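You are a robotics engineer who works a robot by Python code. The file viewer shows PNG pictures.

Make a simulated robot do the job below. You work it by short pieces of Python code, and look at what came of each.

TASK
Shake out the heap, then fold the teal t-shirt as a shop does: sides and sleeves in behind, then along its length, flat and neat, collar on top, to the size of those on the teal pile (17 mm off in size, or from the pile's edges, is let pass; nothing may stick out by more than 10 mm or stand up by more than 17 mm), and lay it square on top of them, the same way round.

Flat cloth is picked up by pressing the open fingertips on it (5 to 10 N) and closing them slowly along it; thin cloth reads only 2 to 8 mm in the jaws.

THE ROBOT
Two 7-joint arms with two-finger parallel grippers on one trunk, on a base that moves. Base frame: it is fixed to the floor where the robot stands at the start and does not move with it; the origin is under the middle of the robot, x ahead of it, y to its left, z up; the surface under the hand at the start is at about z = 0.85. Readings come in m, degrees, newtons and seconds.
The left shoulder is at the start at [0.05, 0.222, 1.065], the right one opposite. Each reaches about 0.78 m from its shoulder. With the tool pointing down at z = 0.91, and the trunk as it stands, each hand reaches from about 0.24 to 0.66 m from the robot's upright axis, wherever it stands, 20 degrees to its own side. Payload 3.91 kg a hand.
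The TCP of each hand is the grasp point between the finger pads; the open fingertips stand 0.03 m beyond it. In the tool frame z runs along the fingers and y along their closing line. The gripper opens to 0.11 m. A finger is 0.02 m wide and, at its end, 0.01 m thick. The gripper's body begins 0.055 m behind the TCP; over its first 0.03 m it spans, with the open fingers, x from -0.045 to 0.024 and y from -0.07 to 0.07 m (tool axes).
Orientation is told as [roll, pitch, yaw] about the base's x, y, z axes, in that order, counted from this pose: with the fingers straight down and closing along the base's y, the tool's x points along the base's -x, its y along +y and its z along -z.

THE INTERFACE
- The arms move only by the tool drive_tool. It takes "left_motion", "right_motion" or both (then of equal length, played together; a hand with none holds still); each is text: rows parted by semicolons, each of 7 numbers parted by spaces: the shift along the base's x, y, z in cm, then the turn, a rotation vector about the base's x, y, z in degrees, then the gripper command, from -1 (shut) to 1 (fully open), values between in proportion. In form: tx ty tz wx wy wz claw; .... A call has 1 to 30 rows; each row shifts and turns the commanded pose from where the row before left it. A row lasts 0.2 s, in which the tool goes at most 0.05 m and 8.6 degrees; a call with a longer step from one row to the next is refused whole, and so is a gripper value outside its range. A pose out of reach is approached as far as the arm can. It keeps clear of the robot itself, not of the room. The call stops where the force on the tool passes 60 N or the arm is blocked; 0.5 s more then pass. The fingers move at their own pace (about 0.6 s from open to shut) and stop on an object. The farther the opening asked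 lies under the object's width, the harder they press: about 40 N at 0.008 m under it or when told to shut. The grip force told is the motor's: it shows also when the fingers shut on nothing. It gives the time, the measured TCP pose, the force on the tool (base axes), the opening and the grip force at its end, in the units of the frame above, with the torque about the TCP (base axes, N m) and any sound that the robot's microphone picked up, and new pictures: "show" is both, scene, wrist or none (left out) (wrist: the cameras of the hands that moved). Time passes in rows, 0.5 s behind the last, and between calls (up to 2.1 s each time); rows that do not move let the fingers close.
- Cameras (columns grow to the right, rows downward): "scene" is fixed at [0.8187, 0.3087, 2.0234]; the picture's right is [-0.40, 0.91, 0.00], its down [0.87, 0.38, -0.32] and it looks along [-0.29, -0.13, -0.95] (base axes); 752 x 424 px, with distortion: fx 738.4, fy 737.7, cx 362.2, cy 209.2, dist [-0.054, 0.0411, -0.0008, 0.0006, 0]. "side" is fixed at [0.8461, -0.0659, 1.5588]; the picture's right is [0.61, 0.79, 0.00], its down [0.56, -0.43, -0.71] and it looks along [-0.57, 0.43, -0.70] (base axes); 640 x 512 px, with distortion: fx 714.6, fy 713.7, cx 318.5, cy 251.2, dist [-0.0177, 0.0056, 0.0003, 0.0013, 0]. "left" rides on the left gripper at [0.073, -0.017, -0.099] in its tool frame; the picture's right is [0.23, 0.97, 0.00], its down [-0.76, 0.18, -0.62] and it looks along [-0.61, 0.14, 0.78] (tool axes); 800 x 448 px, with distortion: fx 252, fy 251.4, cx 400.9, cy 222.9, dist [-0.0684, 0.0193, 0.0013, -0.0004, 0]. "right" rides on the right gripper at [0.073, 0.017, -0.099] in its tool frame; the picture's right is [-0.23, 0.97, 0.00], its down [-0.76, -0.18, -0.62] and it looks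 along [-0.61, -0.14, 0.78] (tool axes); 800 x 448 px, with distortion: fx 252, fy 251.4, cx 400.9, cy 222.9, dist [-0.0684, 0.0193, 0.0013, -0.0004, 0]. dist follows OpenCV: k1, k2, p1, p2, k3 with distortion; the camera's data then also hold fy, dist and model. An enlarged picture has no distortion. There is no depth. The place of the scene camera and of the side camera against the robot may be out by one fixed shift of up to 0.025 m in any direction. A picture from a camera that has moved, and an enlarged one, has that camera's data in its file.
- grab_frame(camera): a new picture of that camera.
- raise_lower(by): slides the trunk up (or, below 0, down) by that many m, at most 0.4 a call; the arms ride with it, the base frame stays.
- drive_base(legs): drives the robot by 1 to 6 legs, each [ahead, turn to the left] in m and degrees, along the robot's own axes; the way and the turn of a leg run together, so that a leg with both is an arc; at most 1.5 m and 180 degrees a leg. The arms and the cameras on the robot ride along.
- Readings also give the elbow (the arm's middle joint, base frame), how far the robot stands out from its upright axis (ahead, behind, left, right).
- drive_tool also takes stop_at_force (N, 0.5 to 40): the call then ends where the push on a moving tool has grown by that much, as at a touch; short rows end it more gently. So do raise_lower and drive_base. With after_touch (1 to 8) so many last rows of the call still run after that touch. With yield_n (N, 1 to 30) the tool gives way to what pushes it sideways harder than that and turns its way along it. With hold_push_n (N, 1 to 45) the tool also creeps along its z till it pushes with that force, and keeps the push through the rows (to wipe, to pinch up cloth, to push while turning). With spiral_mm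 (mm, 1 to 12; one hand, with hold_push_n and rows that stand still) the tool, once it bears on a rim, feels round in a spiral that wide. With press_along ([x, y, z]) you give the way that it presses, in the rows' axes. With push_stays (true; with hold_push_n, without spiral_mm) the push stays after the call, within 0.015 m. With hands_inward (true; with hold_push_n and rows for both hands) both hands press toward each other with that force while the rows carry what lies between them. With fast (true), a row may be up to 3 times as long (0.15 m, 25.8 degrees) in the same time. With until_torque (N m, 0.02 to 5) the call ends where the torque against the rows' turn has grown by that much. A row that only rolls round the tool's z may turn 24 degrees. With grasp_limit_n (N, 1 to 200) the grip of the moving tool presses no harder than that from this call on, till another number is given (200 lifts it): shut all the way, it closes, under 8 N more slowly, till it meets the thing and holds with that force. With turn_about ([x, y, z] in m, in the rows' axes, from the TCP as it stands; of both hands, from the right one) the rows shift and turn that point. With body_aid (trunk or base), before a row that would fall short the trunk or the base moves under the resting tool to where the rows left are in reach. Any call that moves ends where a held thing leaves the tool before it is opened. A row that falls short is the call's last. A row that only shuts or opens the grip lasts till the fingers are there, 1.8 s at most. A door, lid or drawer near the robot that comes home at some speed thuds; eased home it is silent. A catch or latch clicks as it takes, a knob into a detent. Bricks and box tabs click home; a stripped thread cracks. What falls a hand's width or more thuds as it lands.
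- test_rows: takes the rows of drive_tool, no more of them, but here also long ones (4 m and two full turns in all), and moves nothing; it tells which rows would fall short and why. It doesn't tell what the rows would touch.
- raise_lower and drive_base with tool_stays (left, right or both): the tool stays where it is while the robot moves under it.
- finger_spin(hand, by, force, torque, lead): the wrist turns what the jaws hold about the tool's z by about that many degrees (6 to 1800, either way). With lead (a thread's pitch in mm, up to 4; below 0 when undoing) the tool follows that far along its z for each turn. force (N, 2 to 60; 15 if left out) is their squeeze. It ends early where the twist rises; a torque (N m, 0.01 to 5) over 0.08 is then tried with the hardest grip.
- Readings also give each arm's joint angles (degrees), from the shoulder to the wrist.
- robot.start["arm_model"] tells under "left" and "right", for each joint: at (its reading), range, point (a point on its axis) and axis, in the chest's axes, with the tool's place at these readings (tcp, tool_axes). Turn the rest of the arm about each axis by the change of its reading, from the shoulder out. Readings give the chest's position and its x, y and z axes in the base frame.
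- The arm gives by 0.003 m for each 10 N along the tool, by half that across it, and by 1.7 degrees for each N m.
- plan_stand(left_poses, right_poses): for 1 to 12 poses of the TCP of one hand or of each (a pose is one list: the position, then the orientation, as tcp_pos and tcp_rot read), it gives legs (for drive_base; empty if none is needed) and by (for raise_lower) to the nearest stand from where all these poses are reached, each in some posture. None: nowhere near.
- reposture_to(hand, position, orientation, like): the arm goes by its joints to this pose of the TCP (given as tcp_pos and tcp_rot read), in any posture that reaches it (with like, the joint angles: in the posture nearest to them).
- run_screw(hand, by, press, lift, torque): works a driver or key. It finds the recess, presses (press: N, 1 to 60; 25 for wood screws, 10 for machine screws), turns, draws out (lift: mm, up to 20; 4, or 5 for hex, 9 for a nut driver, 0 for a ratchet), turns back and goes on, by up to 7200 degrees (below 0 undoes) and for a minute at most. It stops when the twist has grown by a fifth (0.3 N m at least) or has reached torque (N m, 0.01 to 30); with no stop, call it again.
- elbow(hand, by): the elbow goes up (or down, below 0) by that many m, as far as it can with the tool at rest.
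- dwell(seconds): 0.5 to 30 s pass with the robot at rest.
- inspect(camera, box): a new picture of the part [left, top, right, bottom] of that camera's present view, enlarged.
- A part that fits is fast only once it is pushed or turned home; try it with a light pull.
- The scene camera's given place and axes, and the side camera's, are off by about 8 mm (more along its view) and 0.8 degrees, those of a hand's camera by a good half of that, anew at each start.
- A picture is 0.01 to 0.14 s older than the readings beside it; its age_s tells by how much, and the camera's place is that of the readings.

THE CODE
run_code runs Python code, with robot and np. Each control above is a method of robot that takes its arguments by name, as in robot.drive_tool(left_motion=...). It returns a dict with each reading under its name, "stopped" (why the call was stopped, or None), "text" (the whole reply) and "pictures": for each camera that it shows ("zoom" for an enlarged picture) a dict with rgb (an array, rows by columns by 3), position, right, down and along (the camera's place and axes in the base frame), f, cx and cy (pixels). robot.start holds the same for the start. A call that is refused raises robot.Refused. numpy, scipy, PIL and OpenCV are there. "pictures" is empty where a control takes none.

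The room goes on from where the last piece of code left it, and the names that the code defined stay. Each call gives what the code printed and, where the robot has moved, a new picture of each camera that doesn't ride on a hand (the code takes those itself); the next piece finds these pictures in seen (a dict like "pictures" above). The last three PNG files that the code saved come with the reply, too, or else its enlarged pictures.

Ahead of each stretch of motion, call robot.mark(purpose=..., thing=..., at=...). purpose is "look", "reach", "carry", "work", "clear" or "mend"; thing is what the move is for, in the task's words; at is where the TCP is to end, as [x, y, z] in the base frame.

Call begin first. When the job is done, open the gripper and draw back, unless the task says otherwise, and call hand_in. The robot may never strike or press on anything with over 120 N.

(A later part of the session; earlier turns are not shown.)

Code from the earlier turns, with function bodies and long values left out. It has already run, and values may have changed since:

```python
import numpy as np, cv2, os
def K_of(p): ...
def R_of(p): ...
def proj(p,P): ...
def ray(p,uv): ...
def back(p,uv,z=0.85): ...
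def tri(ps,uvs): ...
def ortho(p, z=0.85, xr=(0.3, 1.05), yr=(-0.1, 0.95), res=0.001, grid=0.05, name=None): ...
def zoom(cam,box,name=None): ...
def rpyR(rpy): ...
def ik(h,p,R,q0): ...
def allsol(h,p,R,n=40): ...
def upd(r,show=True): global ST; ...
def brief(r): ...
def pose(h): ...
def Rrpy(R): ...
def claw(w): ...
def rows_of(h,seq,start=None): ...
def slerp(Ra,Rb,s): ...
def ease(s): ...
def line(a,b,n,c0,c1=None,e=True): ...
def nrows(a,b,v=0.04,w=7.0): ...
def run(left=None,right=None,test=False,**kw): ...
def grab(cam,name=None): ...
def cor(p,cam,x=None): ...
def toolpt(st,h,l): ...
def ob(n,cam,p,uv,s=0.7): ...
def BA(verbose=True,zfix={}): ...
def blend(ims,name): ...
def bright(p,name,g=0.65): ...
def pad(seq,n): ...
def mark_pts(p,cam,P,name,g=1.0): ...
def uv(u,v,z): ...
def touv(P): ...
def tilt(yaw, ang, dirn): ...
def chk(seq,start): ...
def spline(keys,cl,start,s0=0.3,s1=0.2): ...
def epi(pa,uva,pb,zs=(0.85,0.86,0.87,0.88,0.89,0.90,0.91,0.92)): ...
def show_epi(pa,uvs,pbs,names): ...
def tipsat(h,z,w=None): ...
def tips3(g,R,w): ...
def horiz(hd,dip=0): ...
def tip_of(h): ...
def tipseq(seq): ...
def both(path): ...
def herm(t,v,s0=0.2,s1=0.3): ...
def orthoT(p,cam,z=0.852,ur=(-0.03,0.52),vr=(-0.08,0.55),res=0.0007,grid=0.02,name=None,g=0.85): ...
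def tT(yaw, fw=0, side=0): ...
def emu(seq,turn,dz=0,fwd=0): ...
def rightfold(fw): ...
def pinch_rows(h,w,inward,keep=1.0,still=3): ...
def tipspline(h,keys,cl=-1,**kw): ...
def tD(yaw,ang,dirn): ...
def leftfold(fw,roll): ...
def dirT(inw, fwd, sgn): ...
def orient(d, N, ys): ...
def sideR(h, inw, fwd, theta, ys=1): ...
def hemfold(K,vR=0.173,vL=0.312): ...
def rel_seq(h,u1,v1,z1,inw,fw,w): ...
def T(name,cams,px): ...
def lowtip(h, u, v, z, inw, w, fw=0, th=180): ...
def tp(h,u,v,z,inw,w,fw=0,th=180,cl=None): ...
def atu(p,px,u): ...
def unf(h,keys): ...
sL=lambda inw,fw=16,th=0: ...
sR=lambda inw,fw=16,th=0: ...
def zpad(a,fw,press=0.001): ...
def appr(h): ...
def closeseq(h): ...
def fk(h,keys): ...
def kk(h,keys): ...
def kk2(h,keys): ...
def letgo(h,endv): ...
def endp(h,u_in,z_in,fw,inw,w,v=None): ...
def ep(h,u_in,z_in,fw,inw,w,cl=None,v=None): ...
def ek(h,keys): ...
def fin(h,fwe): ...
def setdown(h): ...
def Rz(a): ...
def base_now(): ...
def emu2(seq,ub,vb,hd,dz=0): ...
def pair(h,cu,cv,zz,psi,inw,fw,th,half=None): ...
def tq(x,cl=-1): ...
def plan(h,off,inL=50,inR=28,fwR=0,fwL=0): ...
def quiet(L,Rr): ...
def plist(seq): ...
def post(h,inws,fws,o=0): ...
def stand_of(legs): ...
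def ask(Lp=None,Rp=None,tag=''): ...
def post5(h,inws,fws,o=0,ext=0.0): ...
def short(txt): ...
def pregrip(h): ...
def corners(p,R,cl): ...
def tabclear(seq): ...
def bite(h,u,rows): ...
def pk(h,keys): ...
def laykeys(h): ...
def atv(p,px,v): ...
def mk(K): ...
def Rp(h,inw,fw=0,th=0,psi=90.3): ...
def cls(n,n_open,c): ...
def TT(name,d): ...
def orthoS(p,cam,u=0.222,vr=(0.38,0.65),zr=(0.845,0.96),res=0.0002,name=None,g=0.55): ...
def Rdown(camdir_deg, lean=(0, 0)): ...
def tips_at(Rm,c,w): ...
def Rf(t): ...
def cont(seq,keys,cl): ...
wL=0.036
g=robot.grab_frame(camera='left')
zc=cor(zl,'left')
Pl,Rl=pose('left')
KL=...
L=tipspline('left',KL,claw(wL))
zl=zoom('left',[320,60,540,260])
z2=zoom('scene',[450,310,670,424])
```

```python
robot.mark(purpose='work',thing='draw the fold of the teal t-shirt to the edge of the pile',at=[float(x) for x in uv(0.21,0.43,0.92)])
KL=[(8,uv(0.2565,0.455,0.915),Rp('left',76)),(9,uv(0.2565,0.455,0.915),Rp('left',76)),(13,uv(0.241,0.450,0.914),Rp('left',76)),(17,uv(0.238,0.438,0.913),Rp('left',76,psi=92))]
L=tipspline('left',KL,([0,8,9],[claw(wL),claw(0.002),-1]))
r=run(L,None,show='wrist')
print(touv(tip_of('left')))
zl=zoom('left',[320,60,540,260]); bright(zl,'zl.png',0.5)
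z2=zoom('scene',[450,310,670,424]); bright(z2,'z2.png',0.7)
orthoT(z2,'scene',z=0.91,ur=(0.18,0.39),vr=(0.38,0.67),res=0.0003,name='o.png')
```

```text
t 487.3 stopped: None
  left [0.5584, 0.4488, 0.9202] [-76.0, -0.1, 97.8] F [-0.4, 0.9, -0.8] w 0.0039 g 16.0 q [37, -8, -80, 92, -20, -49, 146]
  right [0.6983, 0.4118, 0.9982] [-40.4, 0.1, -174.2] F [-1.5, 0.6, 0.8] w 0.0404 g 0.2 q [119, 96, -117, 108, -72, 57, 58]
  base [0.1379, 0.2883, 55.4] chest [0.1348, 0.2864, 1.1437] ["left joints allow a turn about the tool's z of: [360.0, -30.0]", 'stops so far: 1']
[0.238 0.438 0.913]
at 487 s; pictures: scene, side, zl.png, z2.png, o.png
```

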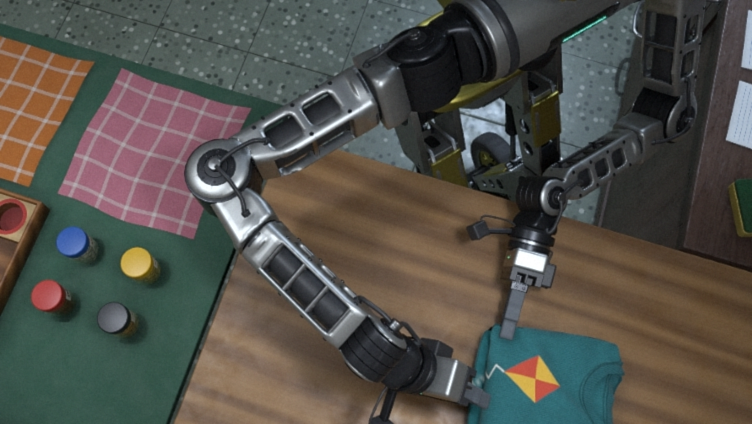

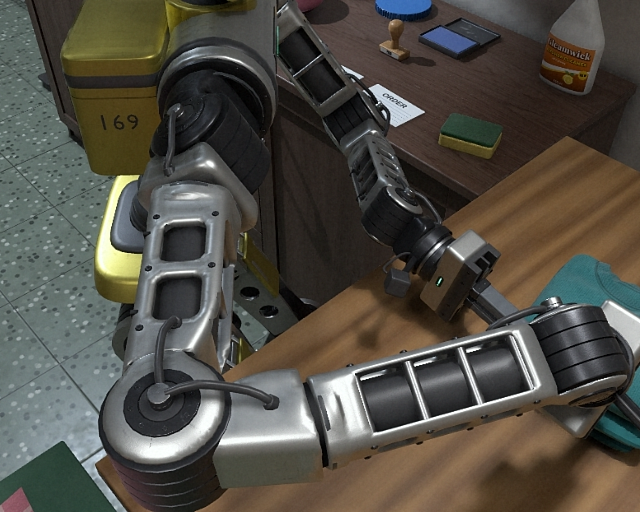

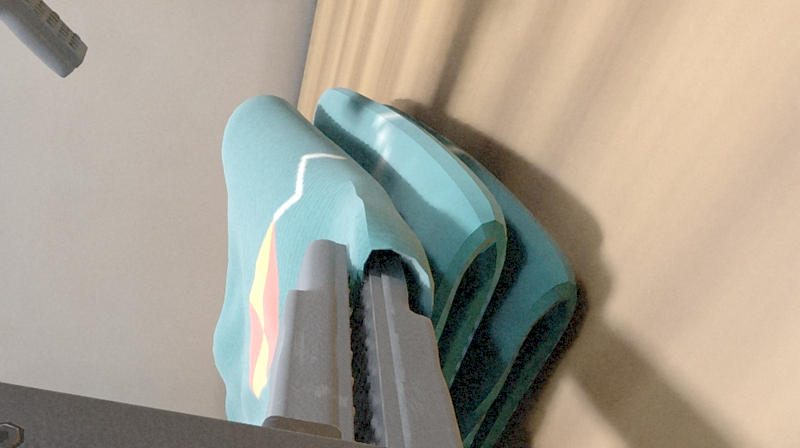

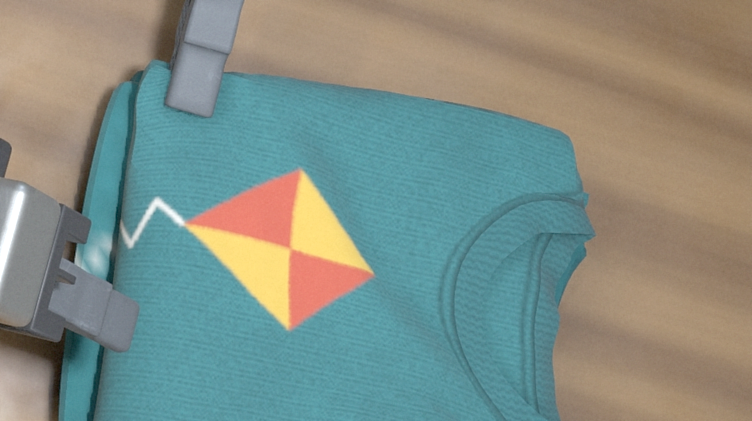

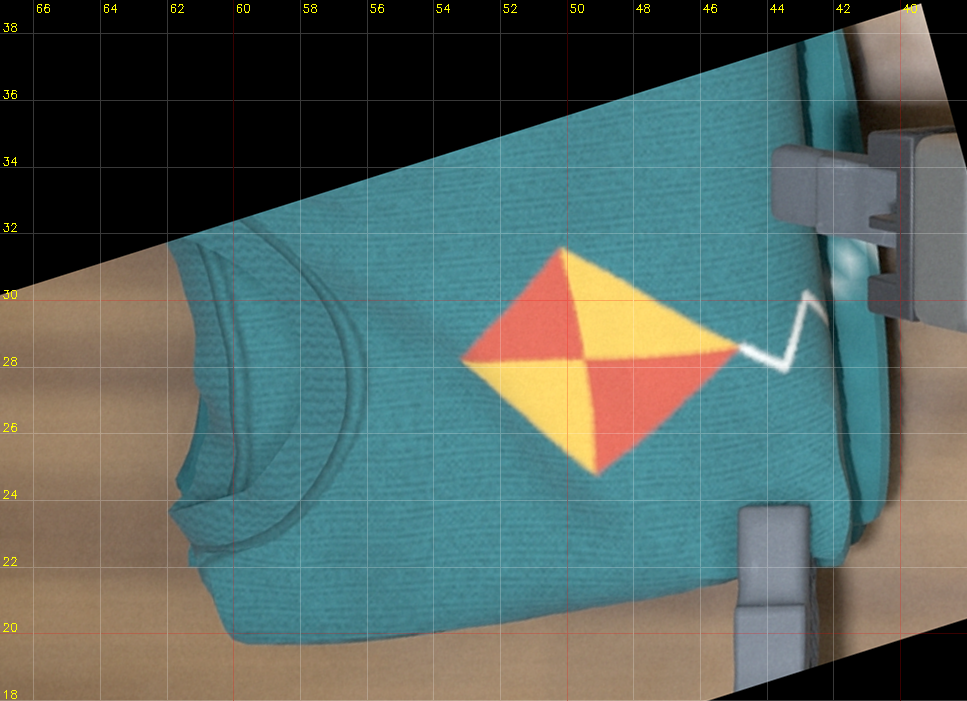

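```python
pr=grab('right'); bright(pr,'R.png',0.6); print(touv(cor(pr,'right')['position']))
zr=zoom('right',[240,0,520,240]); bright(zr,'zr.png',0.6)
orthoT(zr,'right',z=0.91,ur=(0.18,0.44),vr=(0.38,0.67),res=0.0003,name='o2.png')
```

```text
[0.421 0.309 1.065]
at 487 s; pictures: R.png, zr.png, o2.png
```

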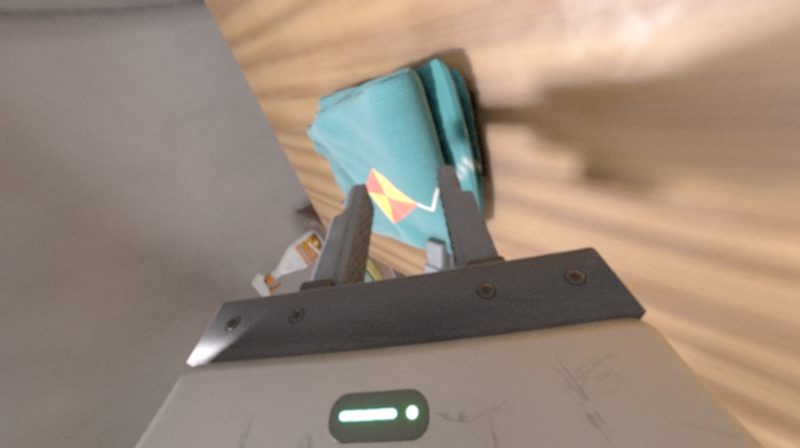

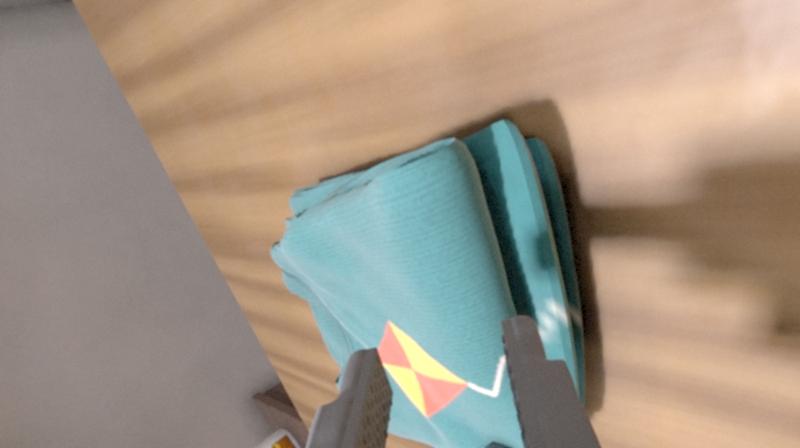

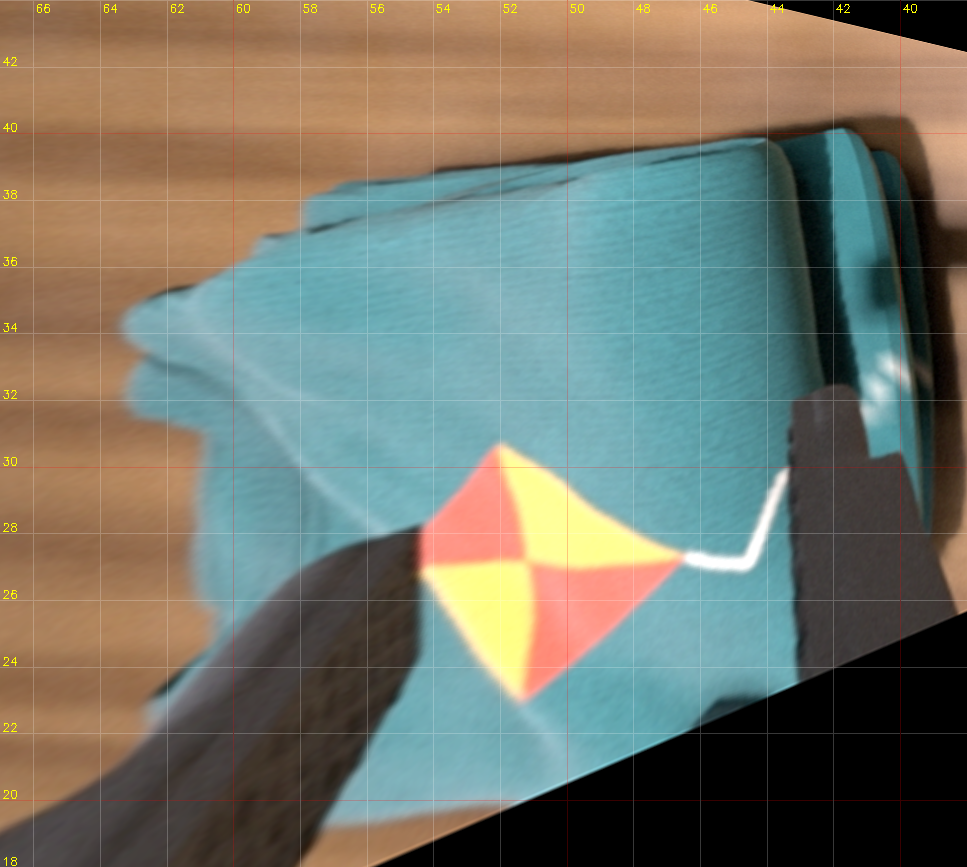

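```python
def Rf2(t,yaw=6): return Rz(yaw)@Rdown(0,(0,t))
wR=0.042
KL=[(8,uv(0.243,0.436,0.943),Rp('left',86,psi=95))]
KR=[(8,uv(0.312,0.392,0.9245),Rf2(68))]
L=tipspline('left',KL,-1); R=tipspline('right',KR,claw(wR))
print(chk(L,pose('left')),chk(R,pose('right')),short(quiet(L,R)),tabclear(L).min(),tabclear(R).min())
R2=cont(R,[(4,uv(0.307,0.452,0.9245),Rf2(68)),(8,uv(0.308,0.435,0.912),Rf2(68))],-1)
L2=cont(L,[(4,uv(0.243,0.436,0.943),Rp('left',86,psi=95)),(8,uv(0.241,0.422,0.913),Rp('left',76,psi=95))],-1)
print(short(quiet(L+L2,R+R2)),tabclear(R2).min())
print(tips_at(Rf2(68),uv(0.312,0.392,0.9245),wR))
```

```text
(8, np.float64(0.0045), np.float64(1.31)) (8, np.float64(0.0118), np.float64(3.54)) ['OK'] 0.015 0.041
['OK'] 0.029
[[0.3112, 0.3998, 0.944], [0.3128, 0.3842, 0.905]]
at 487 s; pictures: scene, side
```

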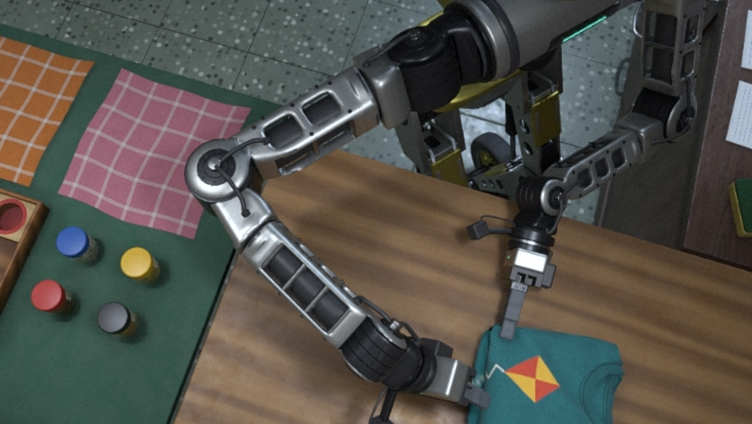

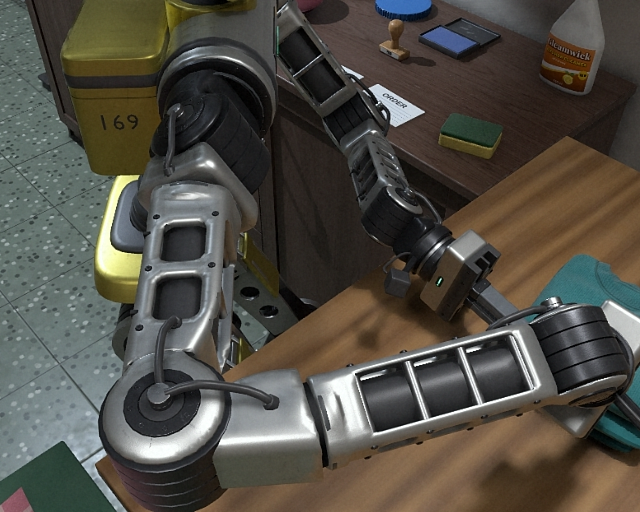

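```python
KL=[(8,uv(0.243,0.438,0.943),Rp('left',86,psi=95))]
L=tipspline('left',KL,-1)
robot.mark(purpose='reach',thing='middle of the fold of the teal t-shirt',at=[float(x) for x in R[-1][0]])
r=run(L,R,show='wrist')
print([touv(tip_of(h)) for h in ('left','right')])
zl=zoom('left',[320,30,560,260]); bright(zl,'zl.png',0.5)
zr=zoom('right',[280,40,540,270]); bright(zr,'zr.png',0.55)
orthoS(zl,'left',u=0.305,name='s.png',zr=(0.86,0.98),vr=(0.36,0.52),res=0.00018)
```

```text
t 489.5 stopped: None
  left [0.5623, 0.4469, 0.9445] [-85.9, 0.0, 100.9] F [0.7, -0.1, -1.0] w 0.0039 g 16.4 q [30, -10, -77, 91, -38, -44, 152]
  right [0.6715, 0.3873, 0.9358] [-67.8, 0.2, -167.7] F [-0.1, -0.2, 3.8] w 0.0404 g 0.1 q [119, 107, -138, 105, -29, 41, 0]
  base [0.1379, 0.2883, 55.4] chest [0.1348, 0.2864, 1.1438] ["left joints allow a turn about the tool's z of: [360.0, 0.0]", "right joints allow a turn about the tool's z of: [190.0, -180.0]", 'stops so far: 1']
[array([0.243, 0.438, 0.942]), array([0.312, 0.392, 0.924])]
at 490 s; pictures: scene, side, zl.png, zr.png, s.png
```

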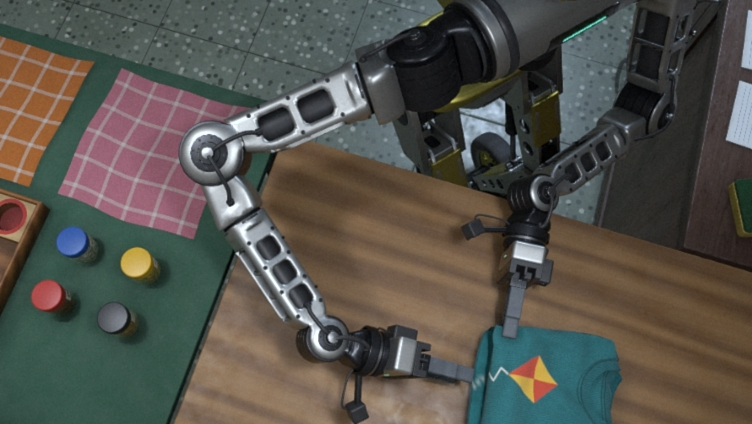

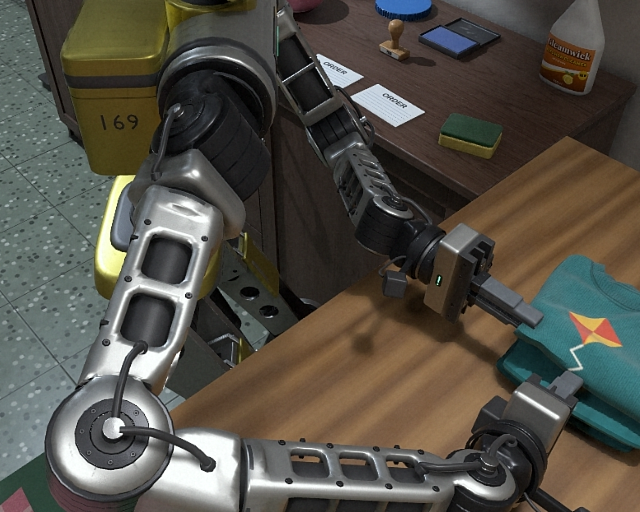

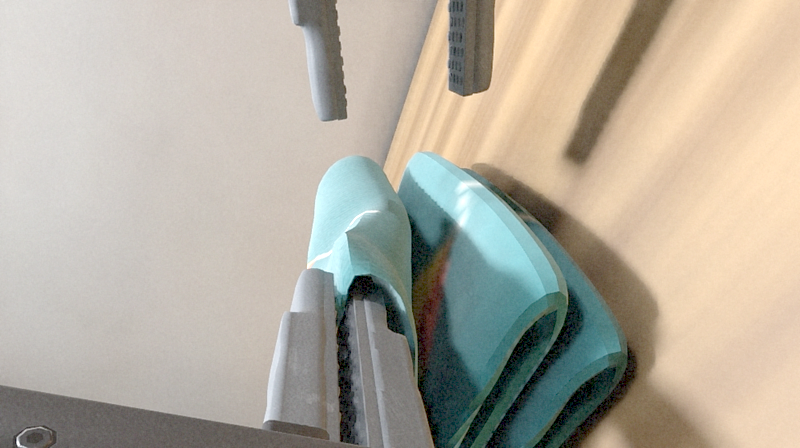

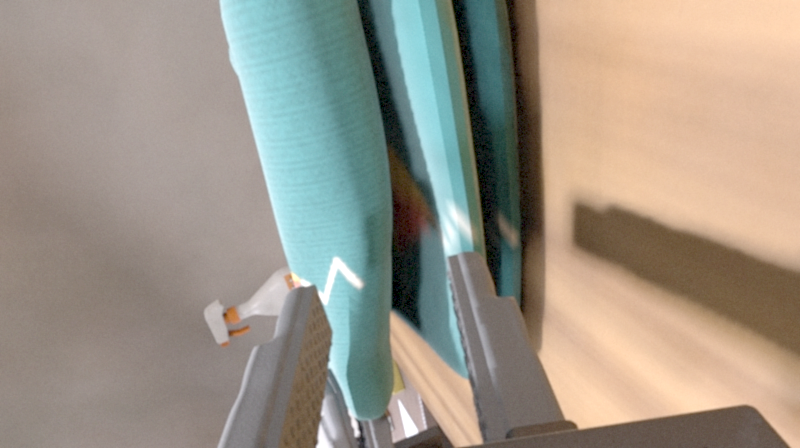

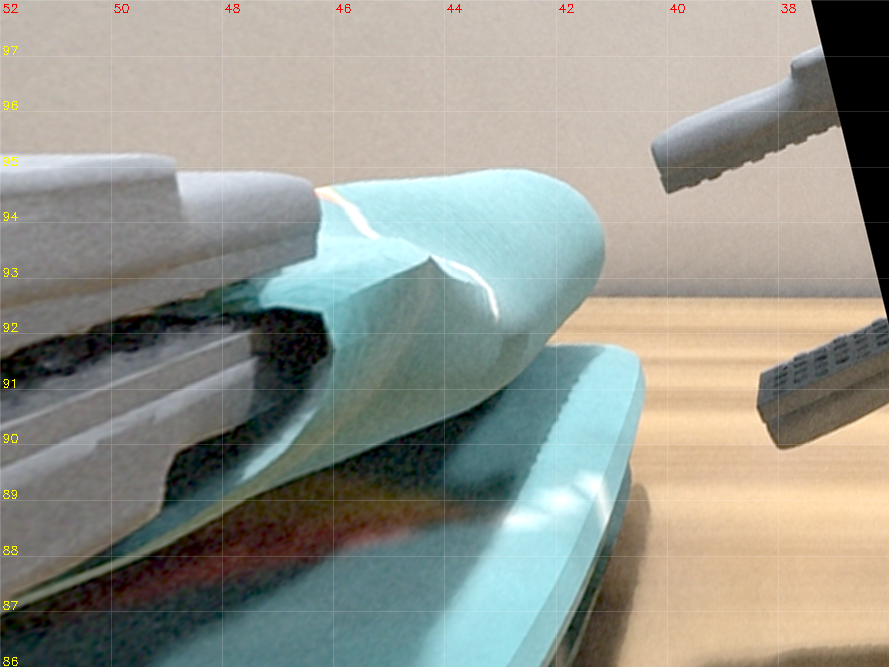

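```python
def lowR(u,v,z,t,w,yaw=6):
    Rm=Rf2(t,yaw); y=Rm[:,1]; y=y if y[2]>0 else -y
    return uv(u,v,z)+y*w/2,Rm
wR=0.048
KR=[(2,*lowR(0.307,0.405,0.9040,68,wR)),(7,*lowR(0.302,0.455,0.9040,68,wR)),(10,*lowR(0.302,0.454,0.911,80,wR))]
R=tipspline('right',KR,claw(wR))
print(chk(R,pose('right')),short(quiet(None,R)),tabclear(R).min())
r=run(None,R,show='none',stop_at_force=8)
print([touv(tip_of(h)) for h in ('left','right')])
zl=zoom('left',[320,30,560,260]); bright(zl,'zl.png',0.5)
zr=zoom('right',[280,40,540,270]); bright(zr,'zr.png',0.55)
z2=zoom('scene',[450,310,670,424]); orthoT(z2,'scene',z=0.92,ur=(0.18,0.39),vr=(0.38,0.67),res=0.0003,name='o.png')
```

```text
(10, np.float64(0.0133), np.float64(4.0)) ['OK'] 0.03
t 493.9 stopped: None
  left [0.5627, 0.4471, 0.9449] [-85.9, 0.0, 100.9] F [-0.6, 0.3, -0.4] w 0.0039 g 16.2 q [30, -10, -77, 91, -38, -44, 152]
  right [0.6538, 0.4502, 0.9393] [-79.9, 0.0, -168.0] F [0.5, 2.4, 1.8] w 0.0484 g 0.0 q [107, 90, -141, 104, 23, 36, -44]
  base [0.1379, 0.2883, 55.4] chest [0.1349, 0.2865, 1.144] ["right joints allow a turn about the tool's z of: [210.0, -130.0]", 'stops so far: 1']
[array([0.243, 0.438, 0.943]), array([0.301, 0.458, 0.934])]
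at 494 s; pictures: scene, side, zl.png, zr.png, o.png
```

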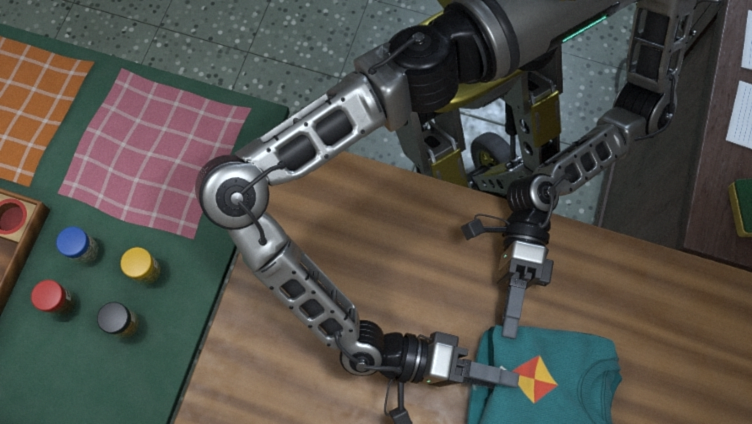

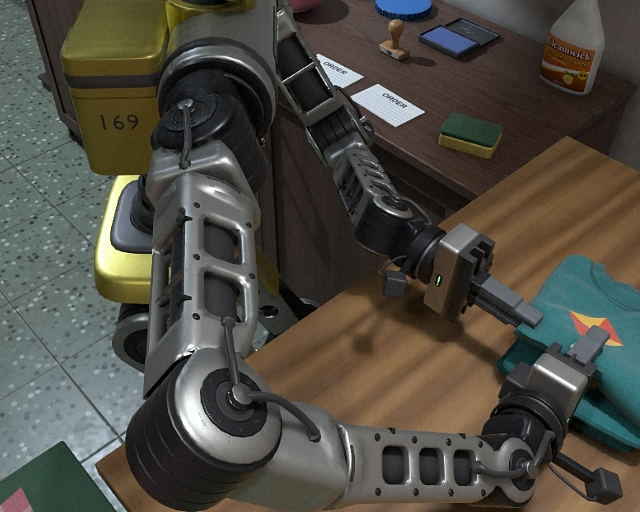

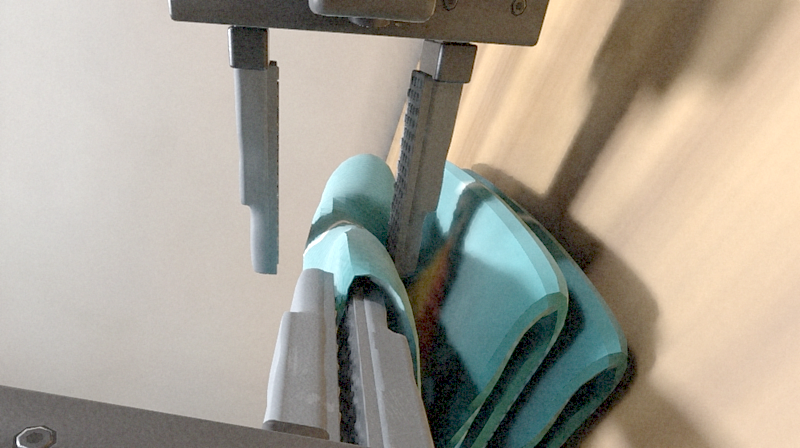

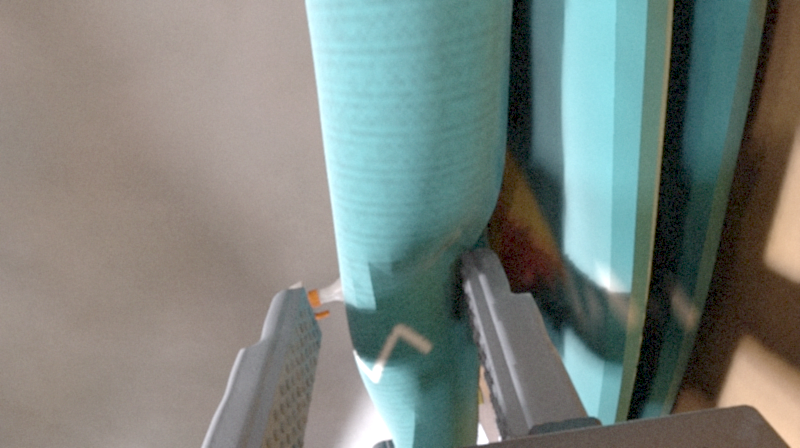

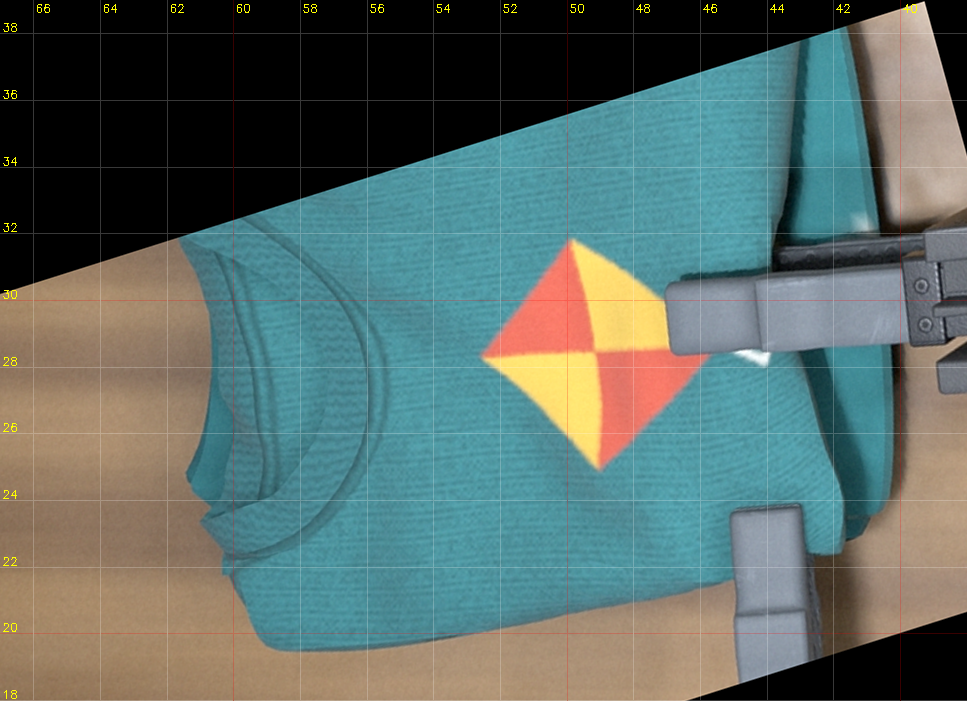

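```python
robot.mark(purpose='work',thing='draw the fold of the teal t-shirt to the edge of the pile',at=[float(x) for x in uv(0.308,0.398,0.92)])
KR=[(10,*lowR(0.302,0.451,0.911,80,0.008)),(11,*lowR(0.302,0.451,0.911,80,0.008)),(14,*lowR(0.303,0.440,0.911,80,0.008)),(19,*lowR(0.305,0.426,0.911,80,0.008))]
KL=[(10,uv(0.241,0.438,0.920),Rp('left',79,psi=95)),(11,uv(0.241,0.438,0.920),Rp('left',79,psi=95)),(14,uv(0.240,0.437,0.917),Rp('left',77,psi=95)),(19,uv(0.241,0.426,0.914),Rp('left',76,psi=95))]
R=tipspline('right',KR,([0,10,11],[claw(wR),claw(0.004),-1])); L=tipspline('left',KL,-1)
print(chk(L,pose('left')),chk(R,pose('right')),short(quiet(L,R)),tabclear(L).min(),tabclear(R).min())
r=run(L[:11],R[:11],show='none',grasp_limit_n=15)
print([touv(tip_of(h)) for h in ('left','right')])
zl=zoom('left',[320,30,560,260]); bright(zl,'zl.png',0.5)
zr=zoom('right',[280,40,540,270]); bright(zr,'zr.png',0.55)
z2=zoom('scene',[450,310,670,424]); orthoT(z2,'scene',z=0.915,ur=(0.18,0.39),vr=(0.38,0.67),res=0.0003,name='o.png')
```

```text
(19, np.float64(0.0031), np.float64(0.69)) (19, np.float64(0.0046), np.float64(0.01)) ['OK'] 0.017 0.011
t 497.2 stopped: None
  left [0.5606, 0.4467, 0.9261] [-78.8, 0.1, 101.2] F [-0.3, -1.1, 1.7] w 0.0039 g 16.5 q [31, -10, -77, 91, -29, -48, 146]
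  right [0.6554, 0.4437, 0.9208] [-80.0, 0.0, -168.0] F [0.7, 0.7, 2.6] w 0.0057 g 33.0 q [104, 88, -143, 102, 29, 39, -51]
  base [0.1379, 0.2883, 55.4] chest [0.1349, 0.2864, 1.144] ["left joints allow a turn about the tool's z of: [360.0, -10.0]", "right joints allow a turn about the tool's z of: [220.0, -120.0]", 'stops so far: 1']
[array([0.241, 0.438, 0.92 ]), array([0.302, 0.451, 0.916])]
at 497 s; pictures: scene, side, zl.png, zr.png, o.png
```

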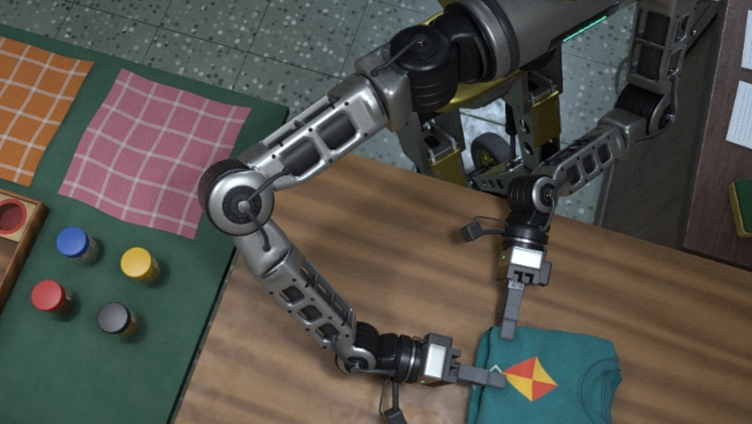

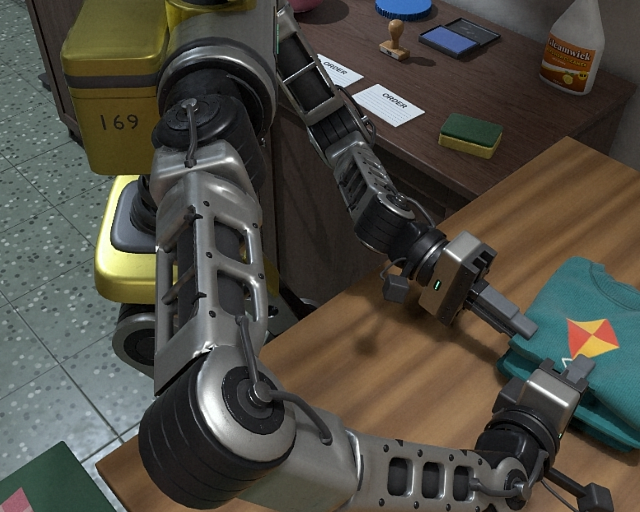

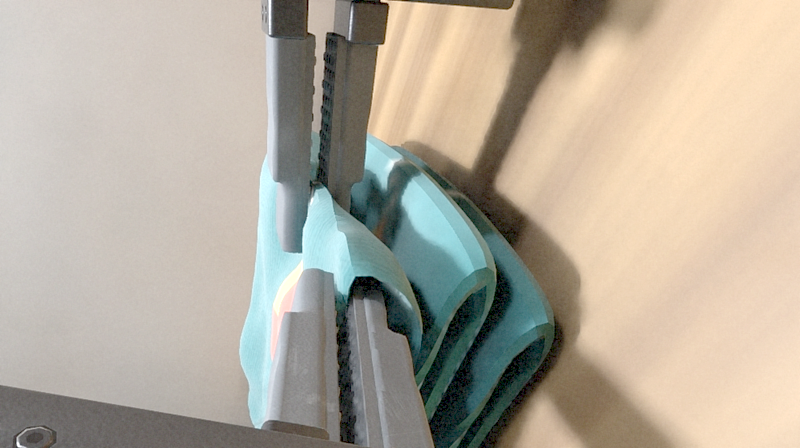

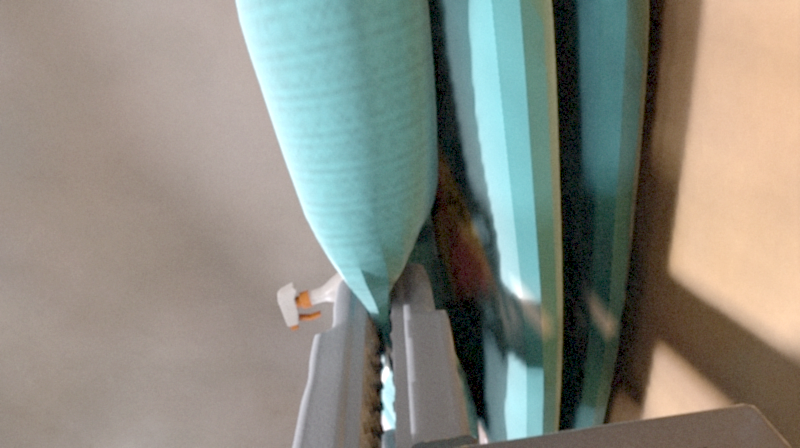

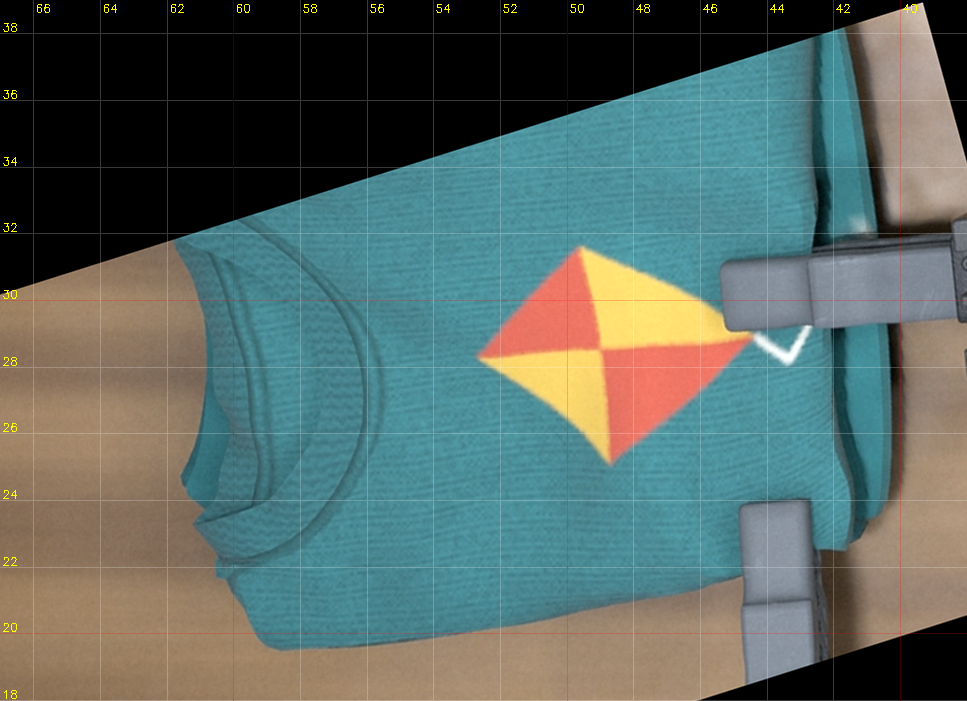

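```python
KR=[(5,*lowR(0.3025,0.4355,0.911,80,0.008))]
KL=[(5,uv(0.240,0.425,0.915),Rp('left',77,psi=95))]
R=tipspline('right',KR,-1); L=tipspline('left',KL,-1)
r=run(L,R,show='none')
print([touv(tip_of(h)) for h in ('left','right')])
zl=zoom('left',[320,30,560,260]); bright(zl,'zl.png',0.5)
z=zoom('side',[480,240,640,470]); bright(z,'z.png',0.7)
z2=zoom('scene',[450,310,670,424]); orthoT(z2,'scene',z=0.915,ur=(0.18,0.39),vr=(0.38,0.67),res=0.0003,name='o.png')
```

```text
t 498.5 stopped: None
  left [0.5613, 0.4346, 0.9215] [-77.1, 0.0, 101.1] F [0.5, -0.8, -0.5] w 0.0039 g 16.5 q [30, -12, -78, 90, -28, -50, 145]
  right [0.6572, 0.4292, 0.9206] [-80.0, -0.1, -168.0] F [-0.6, 2.0, 1.7] w 0.0062 g 17.0 q [104, 91, -142, 102, 25, 40, -48]
  base [0.1379, 0.2883, 55.4] chest [0.1348, 0.2864, 1.144] ["left joints allow a turn about the tool's z of: [360.0, 0.0]", "right joints allow a turn about the tool's z of: [220.0, -120.0]", 'stops so far: 1']
[array([0.24 , 0.425, 0.915]), array([0.302, 0.437, 0.915])]
at 499 s; pictures: scene, side, zl.png, z.png, o.png
```

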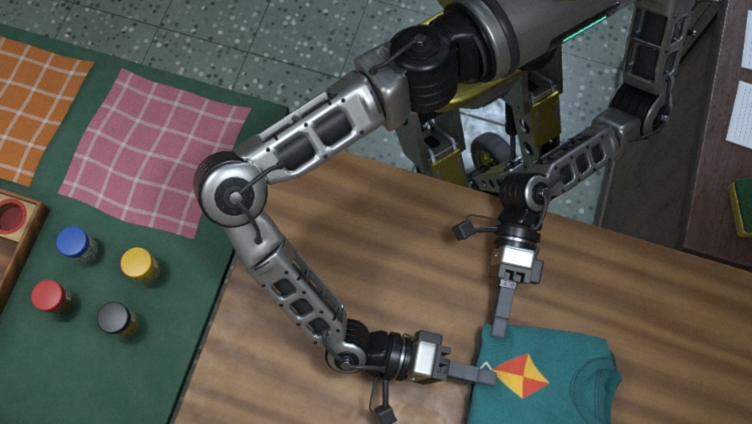

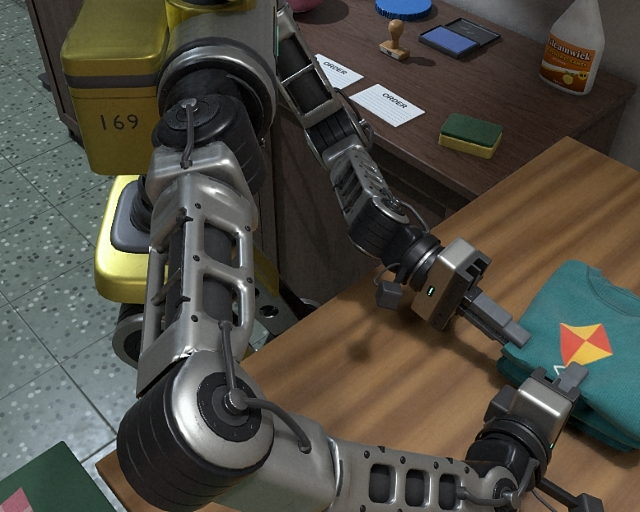

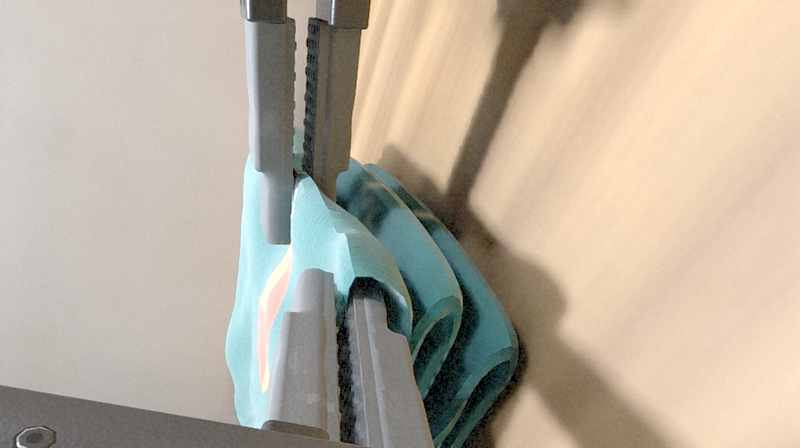

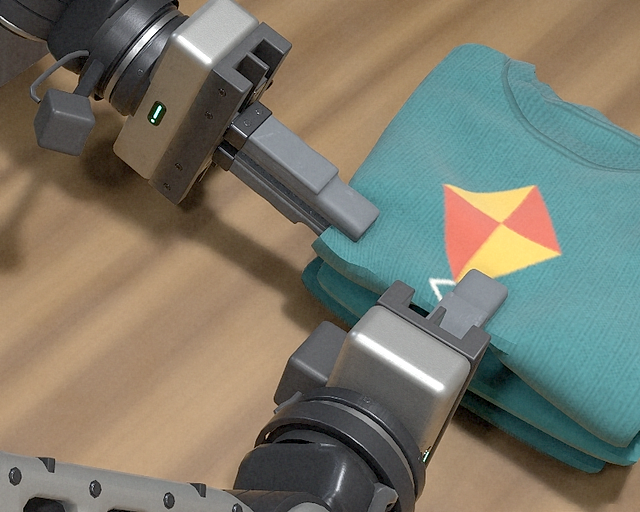

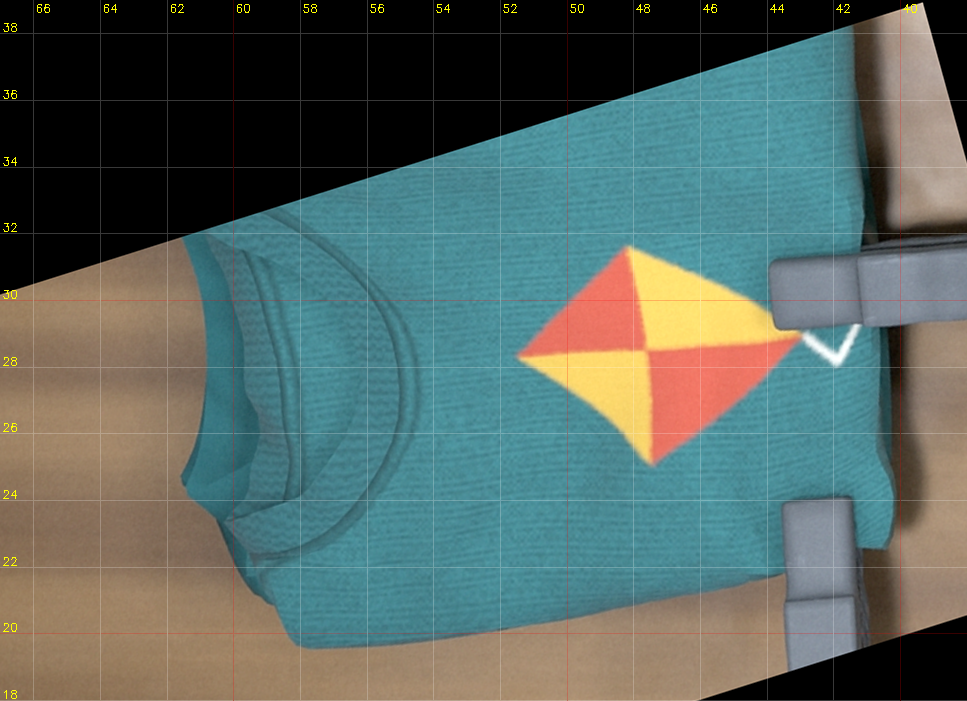

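```python
RL5=Rp('left',77,psi=95); RL6=Rp('left',76,psi=97)
RR=Rz(8)@Rdown(0,(9,-8))
KL=[(3,uv(0.241,0.425,0.922),RL5),(7,uv(0.198,0.421,0.931),RL5),(10,uv(0.175,0.44,0.932),RL6),(20,uv(0.162,0.555,0.924),RL6),(31,uv(0.172,0.568,0.921),RL6)]
L=tipspline('left',KL,([0,1,9,14],[claw(0.022),claw(0.022),claw(0.022),claw(0.036)]))
KR=[(6,*lowR(0.3025,0.4355,0.911,80,0.008)),(9,*lowR(0.3025,0.4355,0.909,80,0.036)),(13,*lowR(0.306,0.395,0.909,78,0.036)),(17,uv(0.315,0.395,0.965),Rf2(58)),(24,uv(0.338,0.51,0.99),Rz(7)@Rdown(0,(4,24))),(31,uv(0.343,0.592,0.958),RR)]
R=tipspline('right',KR,([0,6,9],[-1,-1,claw(0.036)]))
R=[(p,Rm,(-1 if i<6 else max(c,claw(0.016)))) for i,(p,Rm,c) in enumerate(R)]
print(chk(L,pose('left')),chk(R,pose('right')),short(quiet(L,R)),tabclear(L).min(),tabclear(R).min())
for i,(p,Rm,c) in enumerate(R):
    Q=corners(p,Rm,c); m=(Q[:,0]>0.19)&(Q[:,0]<0.41)&(Q[:,1]>0.40)&(Q[:,1]<0.63)
    print(i,np.round(touv(p+Rm@np.array([0,0,0.03])),3),round((c+1)*0.055,3),np.round(Q[m,2].min(),3) if m.any() else None)
```

```text
Traceback (most recent call last):
  File "code234", line 8, in <module>
    print(chk(L,pose('left')),chk(R,pose('right')),short(quiet(L,R)),tabclear(L).min(),tabclear(R).min())
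                                                         ~~~~~^^^^^
  File "code166", line 29, in quiet
    with contextlib.redirect_stdout(io.StringIO()): t=run(L,Rr,test=True)
                                                      ~~~^^^^^^^^^^^^^^^^
  File "code9", line 43, in run
    r=robot.test_rows(**a); print(r['text']); return r
Refused: the rows must be a list of 1 to 30 entries
at 499 s; pictures: none, as the robot has not moved
```

```python
KL=[(3,uv(0.241,0.425,0.922),RL5),(7,uv(0.198,0.421,0.931),RL5),(10,uv(0.175,0.44,0.932),RL6),(20,uv(0.162,0.555,0.924),RL6),(30,uv(0.172,0.568,0.921),RL6)]
L=tipspline('left',KL,([0,1,9,14],[claw(0.022),claw(0.022),claw(0.022),claw(0.036)]))
KR=[(6,*lowR(0.3025,0.4355,0.911,80,0.008)),(9,*lowR(0.3025,0.4355,0.909,80,0.036)),(13,*lowR(0.306,0.395,0.909,78,0.036)),(17,uv(0.315,0.395,0.965),Rf2(58)),(24,uv(0.338,0.51,0.99),Rz(7)@Rdown(0,(4,24))),(30,uv(0.343,0.592,0.958),RR)]
R=tipspline('right',KR,([0,6,9],[claw(0.008),claw(0.008),claw(0.036)]))
R=[(p,Rm,(-1 if i<6 else c)) for i,(p,Rm,c) in enumerate(R)]
print(chk(L,pose('left')),chk(R,pose('right')),short(quiet(L,R)),tabclear(L).min(),tabclear(R).min())
for i,(p,Rm,c) in enumerate(R):
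    Q=corners(p,Rm,c); m=(Q[:,0]>0.19)&(Q[:,0]<0.41)&(Q[:,1]>0.40)&(Q[:,1]<0.63)
    print(i,np.round(touv(p+Rm@np.array([0,0,0.03])),3),round((c+1)*0.055,3),np.round(Q[m,2].min(),3) if m.any() else None)
```

```text
(30, np.float64(0.015), np.float64(0.75)) (30, np.float64(0.0246), np.float64(5.39)) ['OK'] 0.017 0.011
0 [0.302 0.437 0.915] 0.0 0.901
1 [0.302 0.437 0.915] 0.0 0.9
2 [0.302 0.437 0.915] 0.0 0.9
3 [0.302 0.436 0.915] 0.0 0.9
4 [0.302 0.436 0.915] 0.0 0.9
5 [0.302 0.436 0.915] 0.0 0.9
6 [0.302 0.437 0.918] 0.017 0.897
7 [0.302 0.438 0.924] 0.027 0.898
8 [0.302 0.439 0.927] 0.036 0.897
9 [0.302 0.433 0.927] 0.036 0.897
10 [0.303 0.419 0.927] 0.036 0.899
11 [0.304 0.406 0.927] 0.036 0.899
12 [0.306 0.399 0.927] 0.036 0.944
13 [0.308 0.397 0.932] 0.036 0.949
14 [0.31  0.396 0.943] 0.036 0.96
15 [0.313 0.395 0.956] 0.036 0.972
16 [0.315 0.395 0.965] 0.036 0.98
17 [0.317 0.399 0.97 ] 0.036 0.985
18 [0.321 0.412 0.975] 0.036 0.962
19 [0.325 0.429 0.98 ] 0.036 0.961
20 [0.329 0.45  0.984] 0.036 0.966
21 [0.333 0.472 0.987] 0.036 0.971
22 [0.336 0.493 0.989] 0.036 0.975
23 [0.338 0.51  0.99 ] 0.036 0.978
24 [0.339 0.526 0.988] 0.036 0.978
25 [0.341 0.543 0.982] 0.036 0.975
26 [0.342 0.56  0.975] 0.036 0.97
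27 [0.342 0.575 0.967] 0.036 0.965
28 [0.343 0.586 0.961] 0.036 0.958
29 [0.343 0.592 0.958] 0.036 0.952
at 499 s; pictures: scene, side
```

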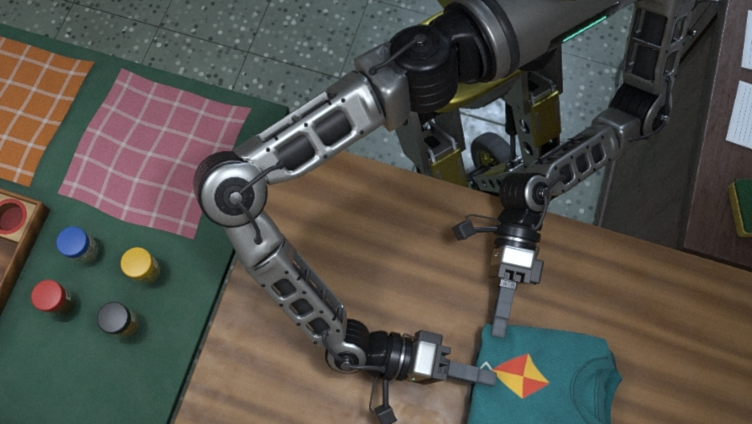

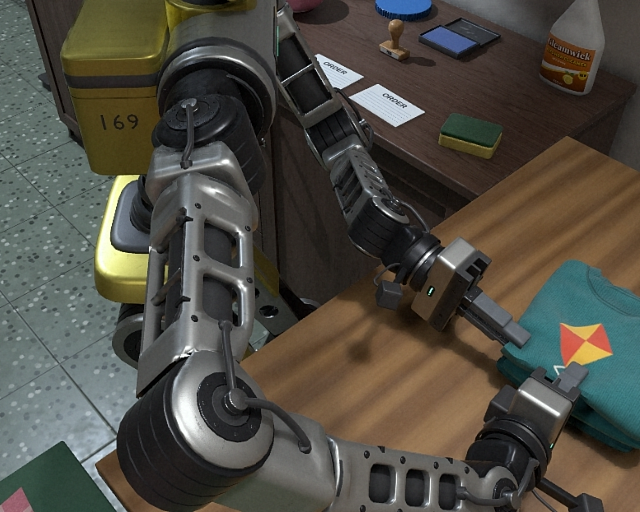

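```python
KR=[(6,*lowR(0.3025,0.4355,0.911,80,0.008)),(9,*lowR(0.3025,0.4355,0.909,80,0.036)),(14,*lowR(0.307,0.383,0.909,78,0.036)),(18,uv(0.315,0.388,0.965),Rf2(58)),(24,uv(0.338,0.51,0.99),Rz(7)@Rdown(0,(4,24))),(30,uv(0.343,0.592,0.958),RR)]
R=tipspline('right',KR,([0,6,9],[claw(0.008),claw(0.008),claw(0.036)]))
R=[(p,Rm,(-1 if i<6 else c)) for i,(p,Rm,c) in enumerate(R)]
print(chk(R,pose('right')),short(quiet(L,R)))
robot.mark(purpose='clear',thing='fold of the teal t-shirt',at=[float(x) for x in R[15][0]])
Lrest,Rrest=L[16:],R[16:]
r=run(L[:16],R[:16],show='wrist')
print([touv(tip_of(h)) for h in ('left','right')])
zl=zoom('left',[330,0,540,265]); orthoS(zl,'left',u=0.215,name='s.png',zr=(0.85,0.975),vr=(0.38,0.66))
z=zoom('side',[480,240,640,470]); bright(z,'z.png',0.7)
z2=zoom('scene',[450,310,670,424]); orthoT(z2,'scene',z=0.915,ur=(0.18,0.39),vr=(0.38,0.67),res=0.0003,name='o.png')
```

```text
(30, np.float64(0.03), np.float64(5.7)) ['OK']
t 502.3 stopped: None
  left [0.4759, 0.5175, 0.9356] [-75.8, -0.1, 102.7] F [1.1, -0.7, -0.9] w 0.0359 g 0.0 q [31, 8, -73, 113, -18, -54, 140]
  right [0.6712, 0.3814, 0.9537] [-67.9, -0.1, -168.1] F [-1.8, 2.7, -0.1] w 0.0365 g 0.1 q [79, 103, -105, 107, -10, 38, -13]
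  base [0.1379, 0.2883, 55.4] chest [0.135, 0.2864, 1.1438] ["left joints allow a turn about the tool's z of: [240.0, -50.0]", "right joints allow a turn about the tool's z of: [200.0, -200.0]", 'stops so far: 1']
[array([0.163, 0.518, 0.928]), array([0.312, 0.386, 0.942])]
at 502 s; pictures: scene, side, s.png, z.png, o.png
```

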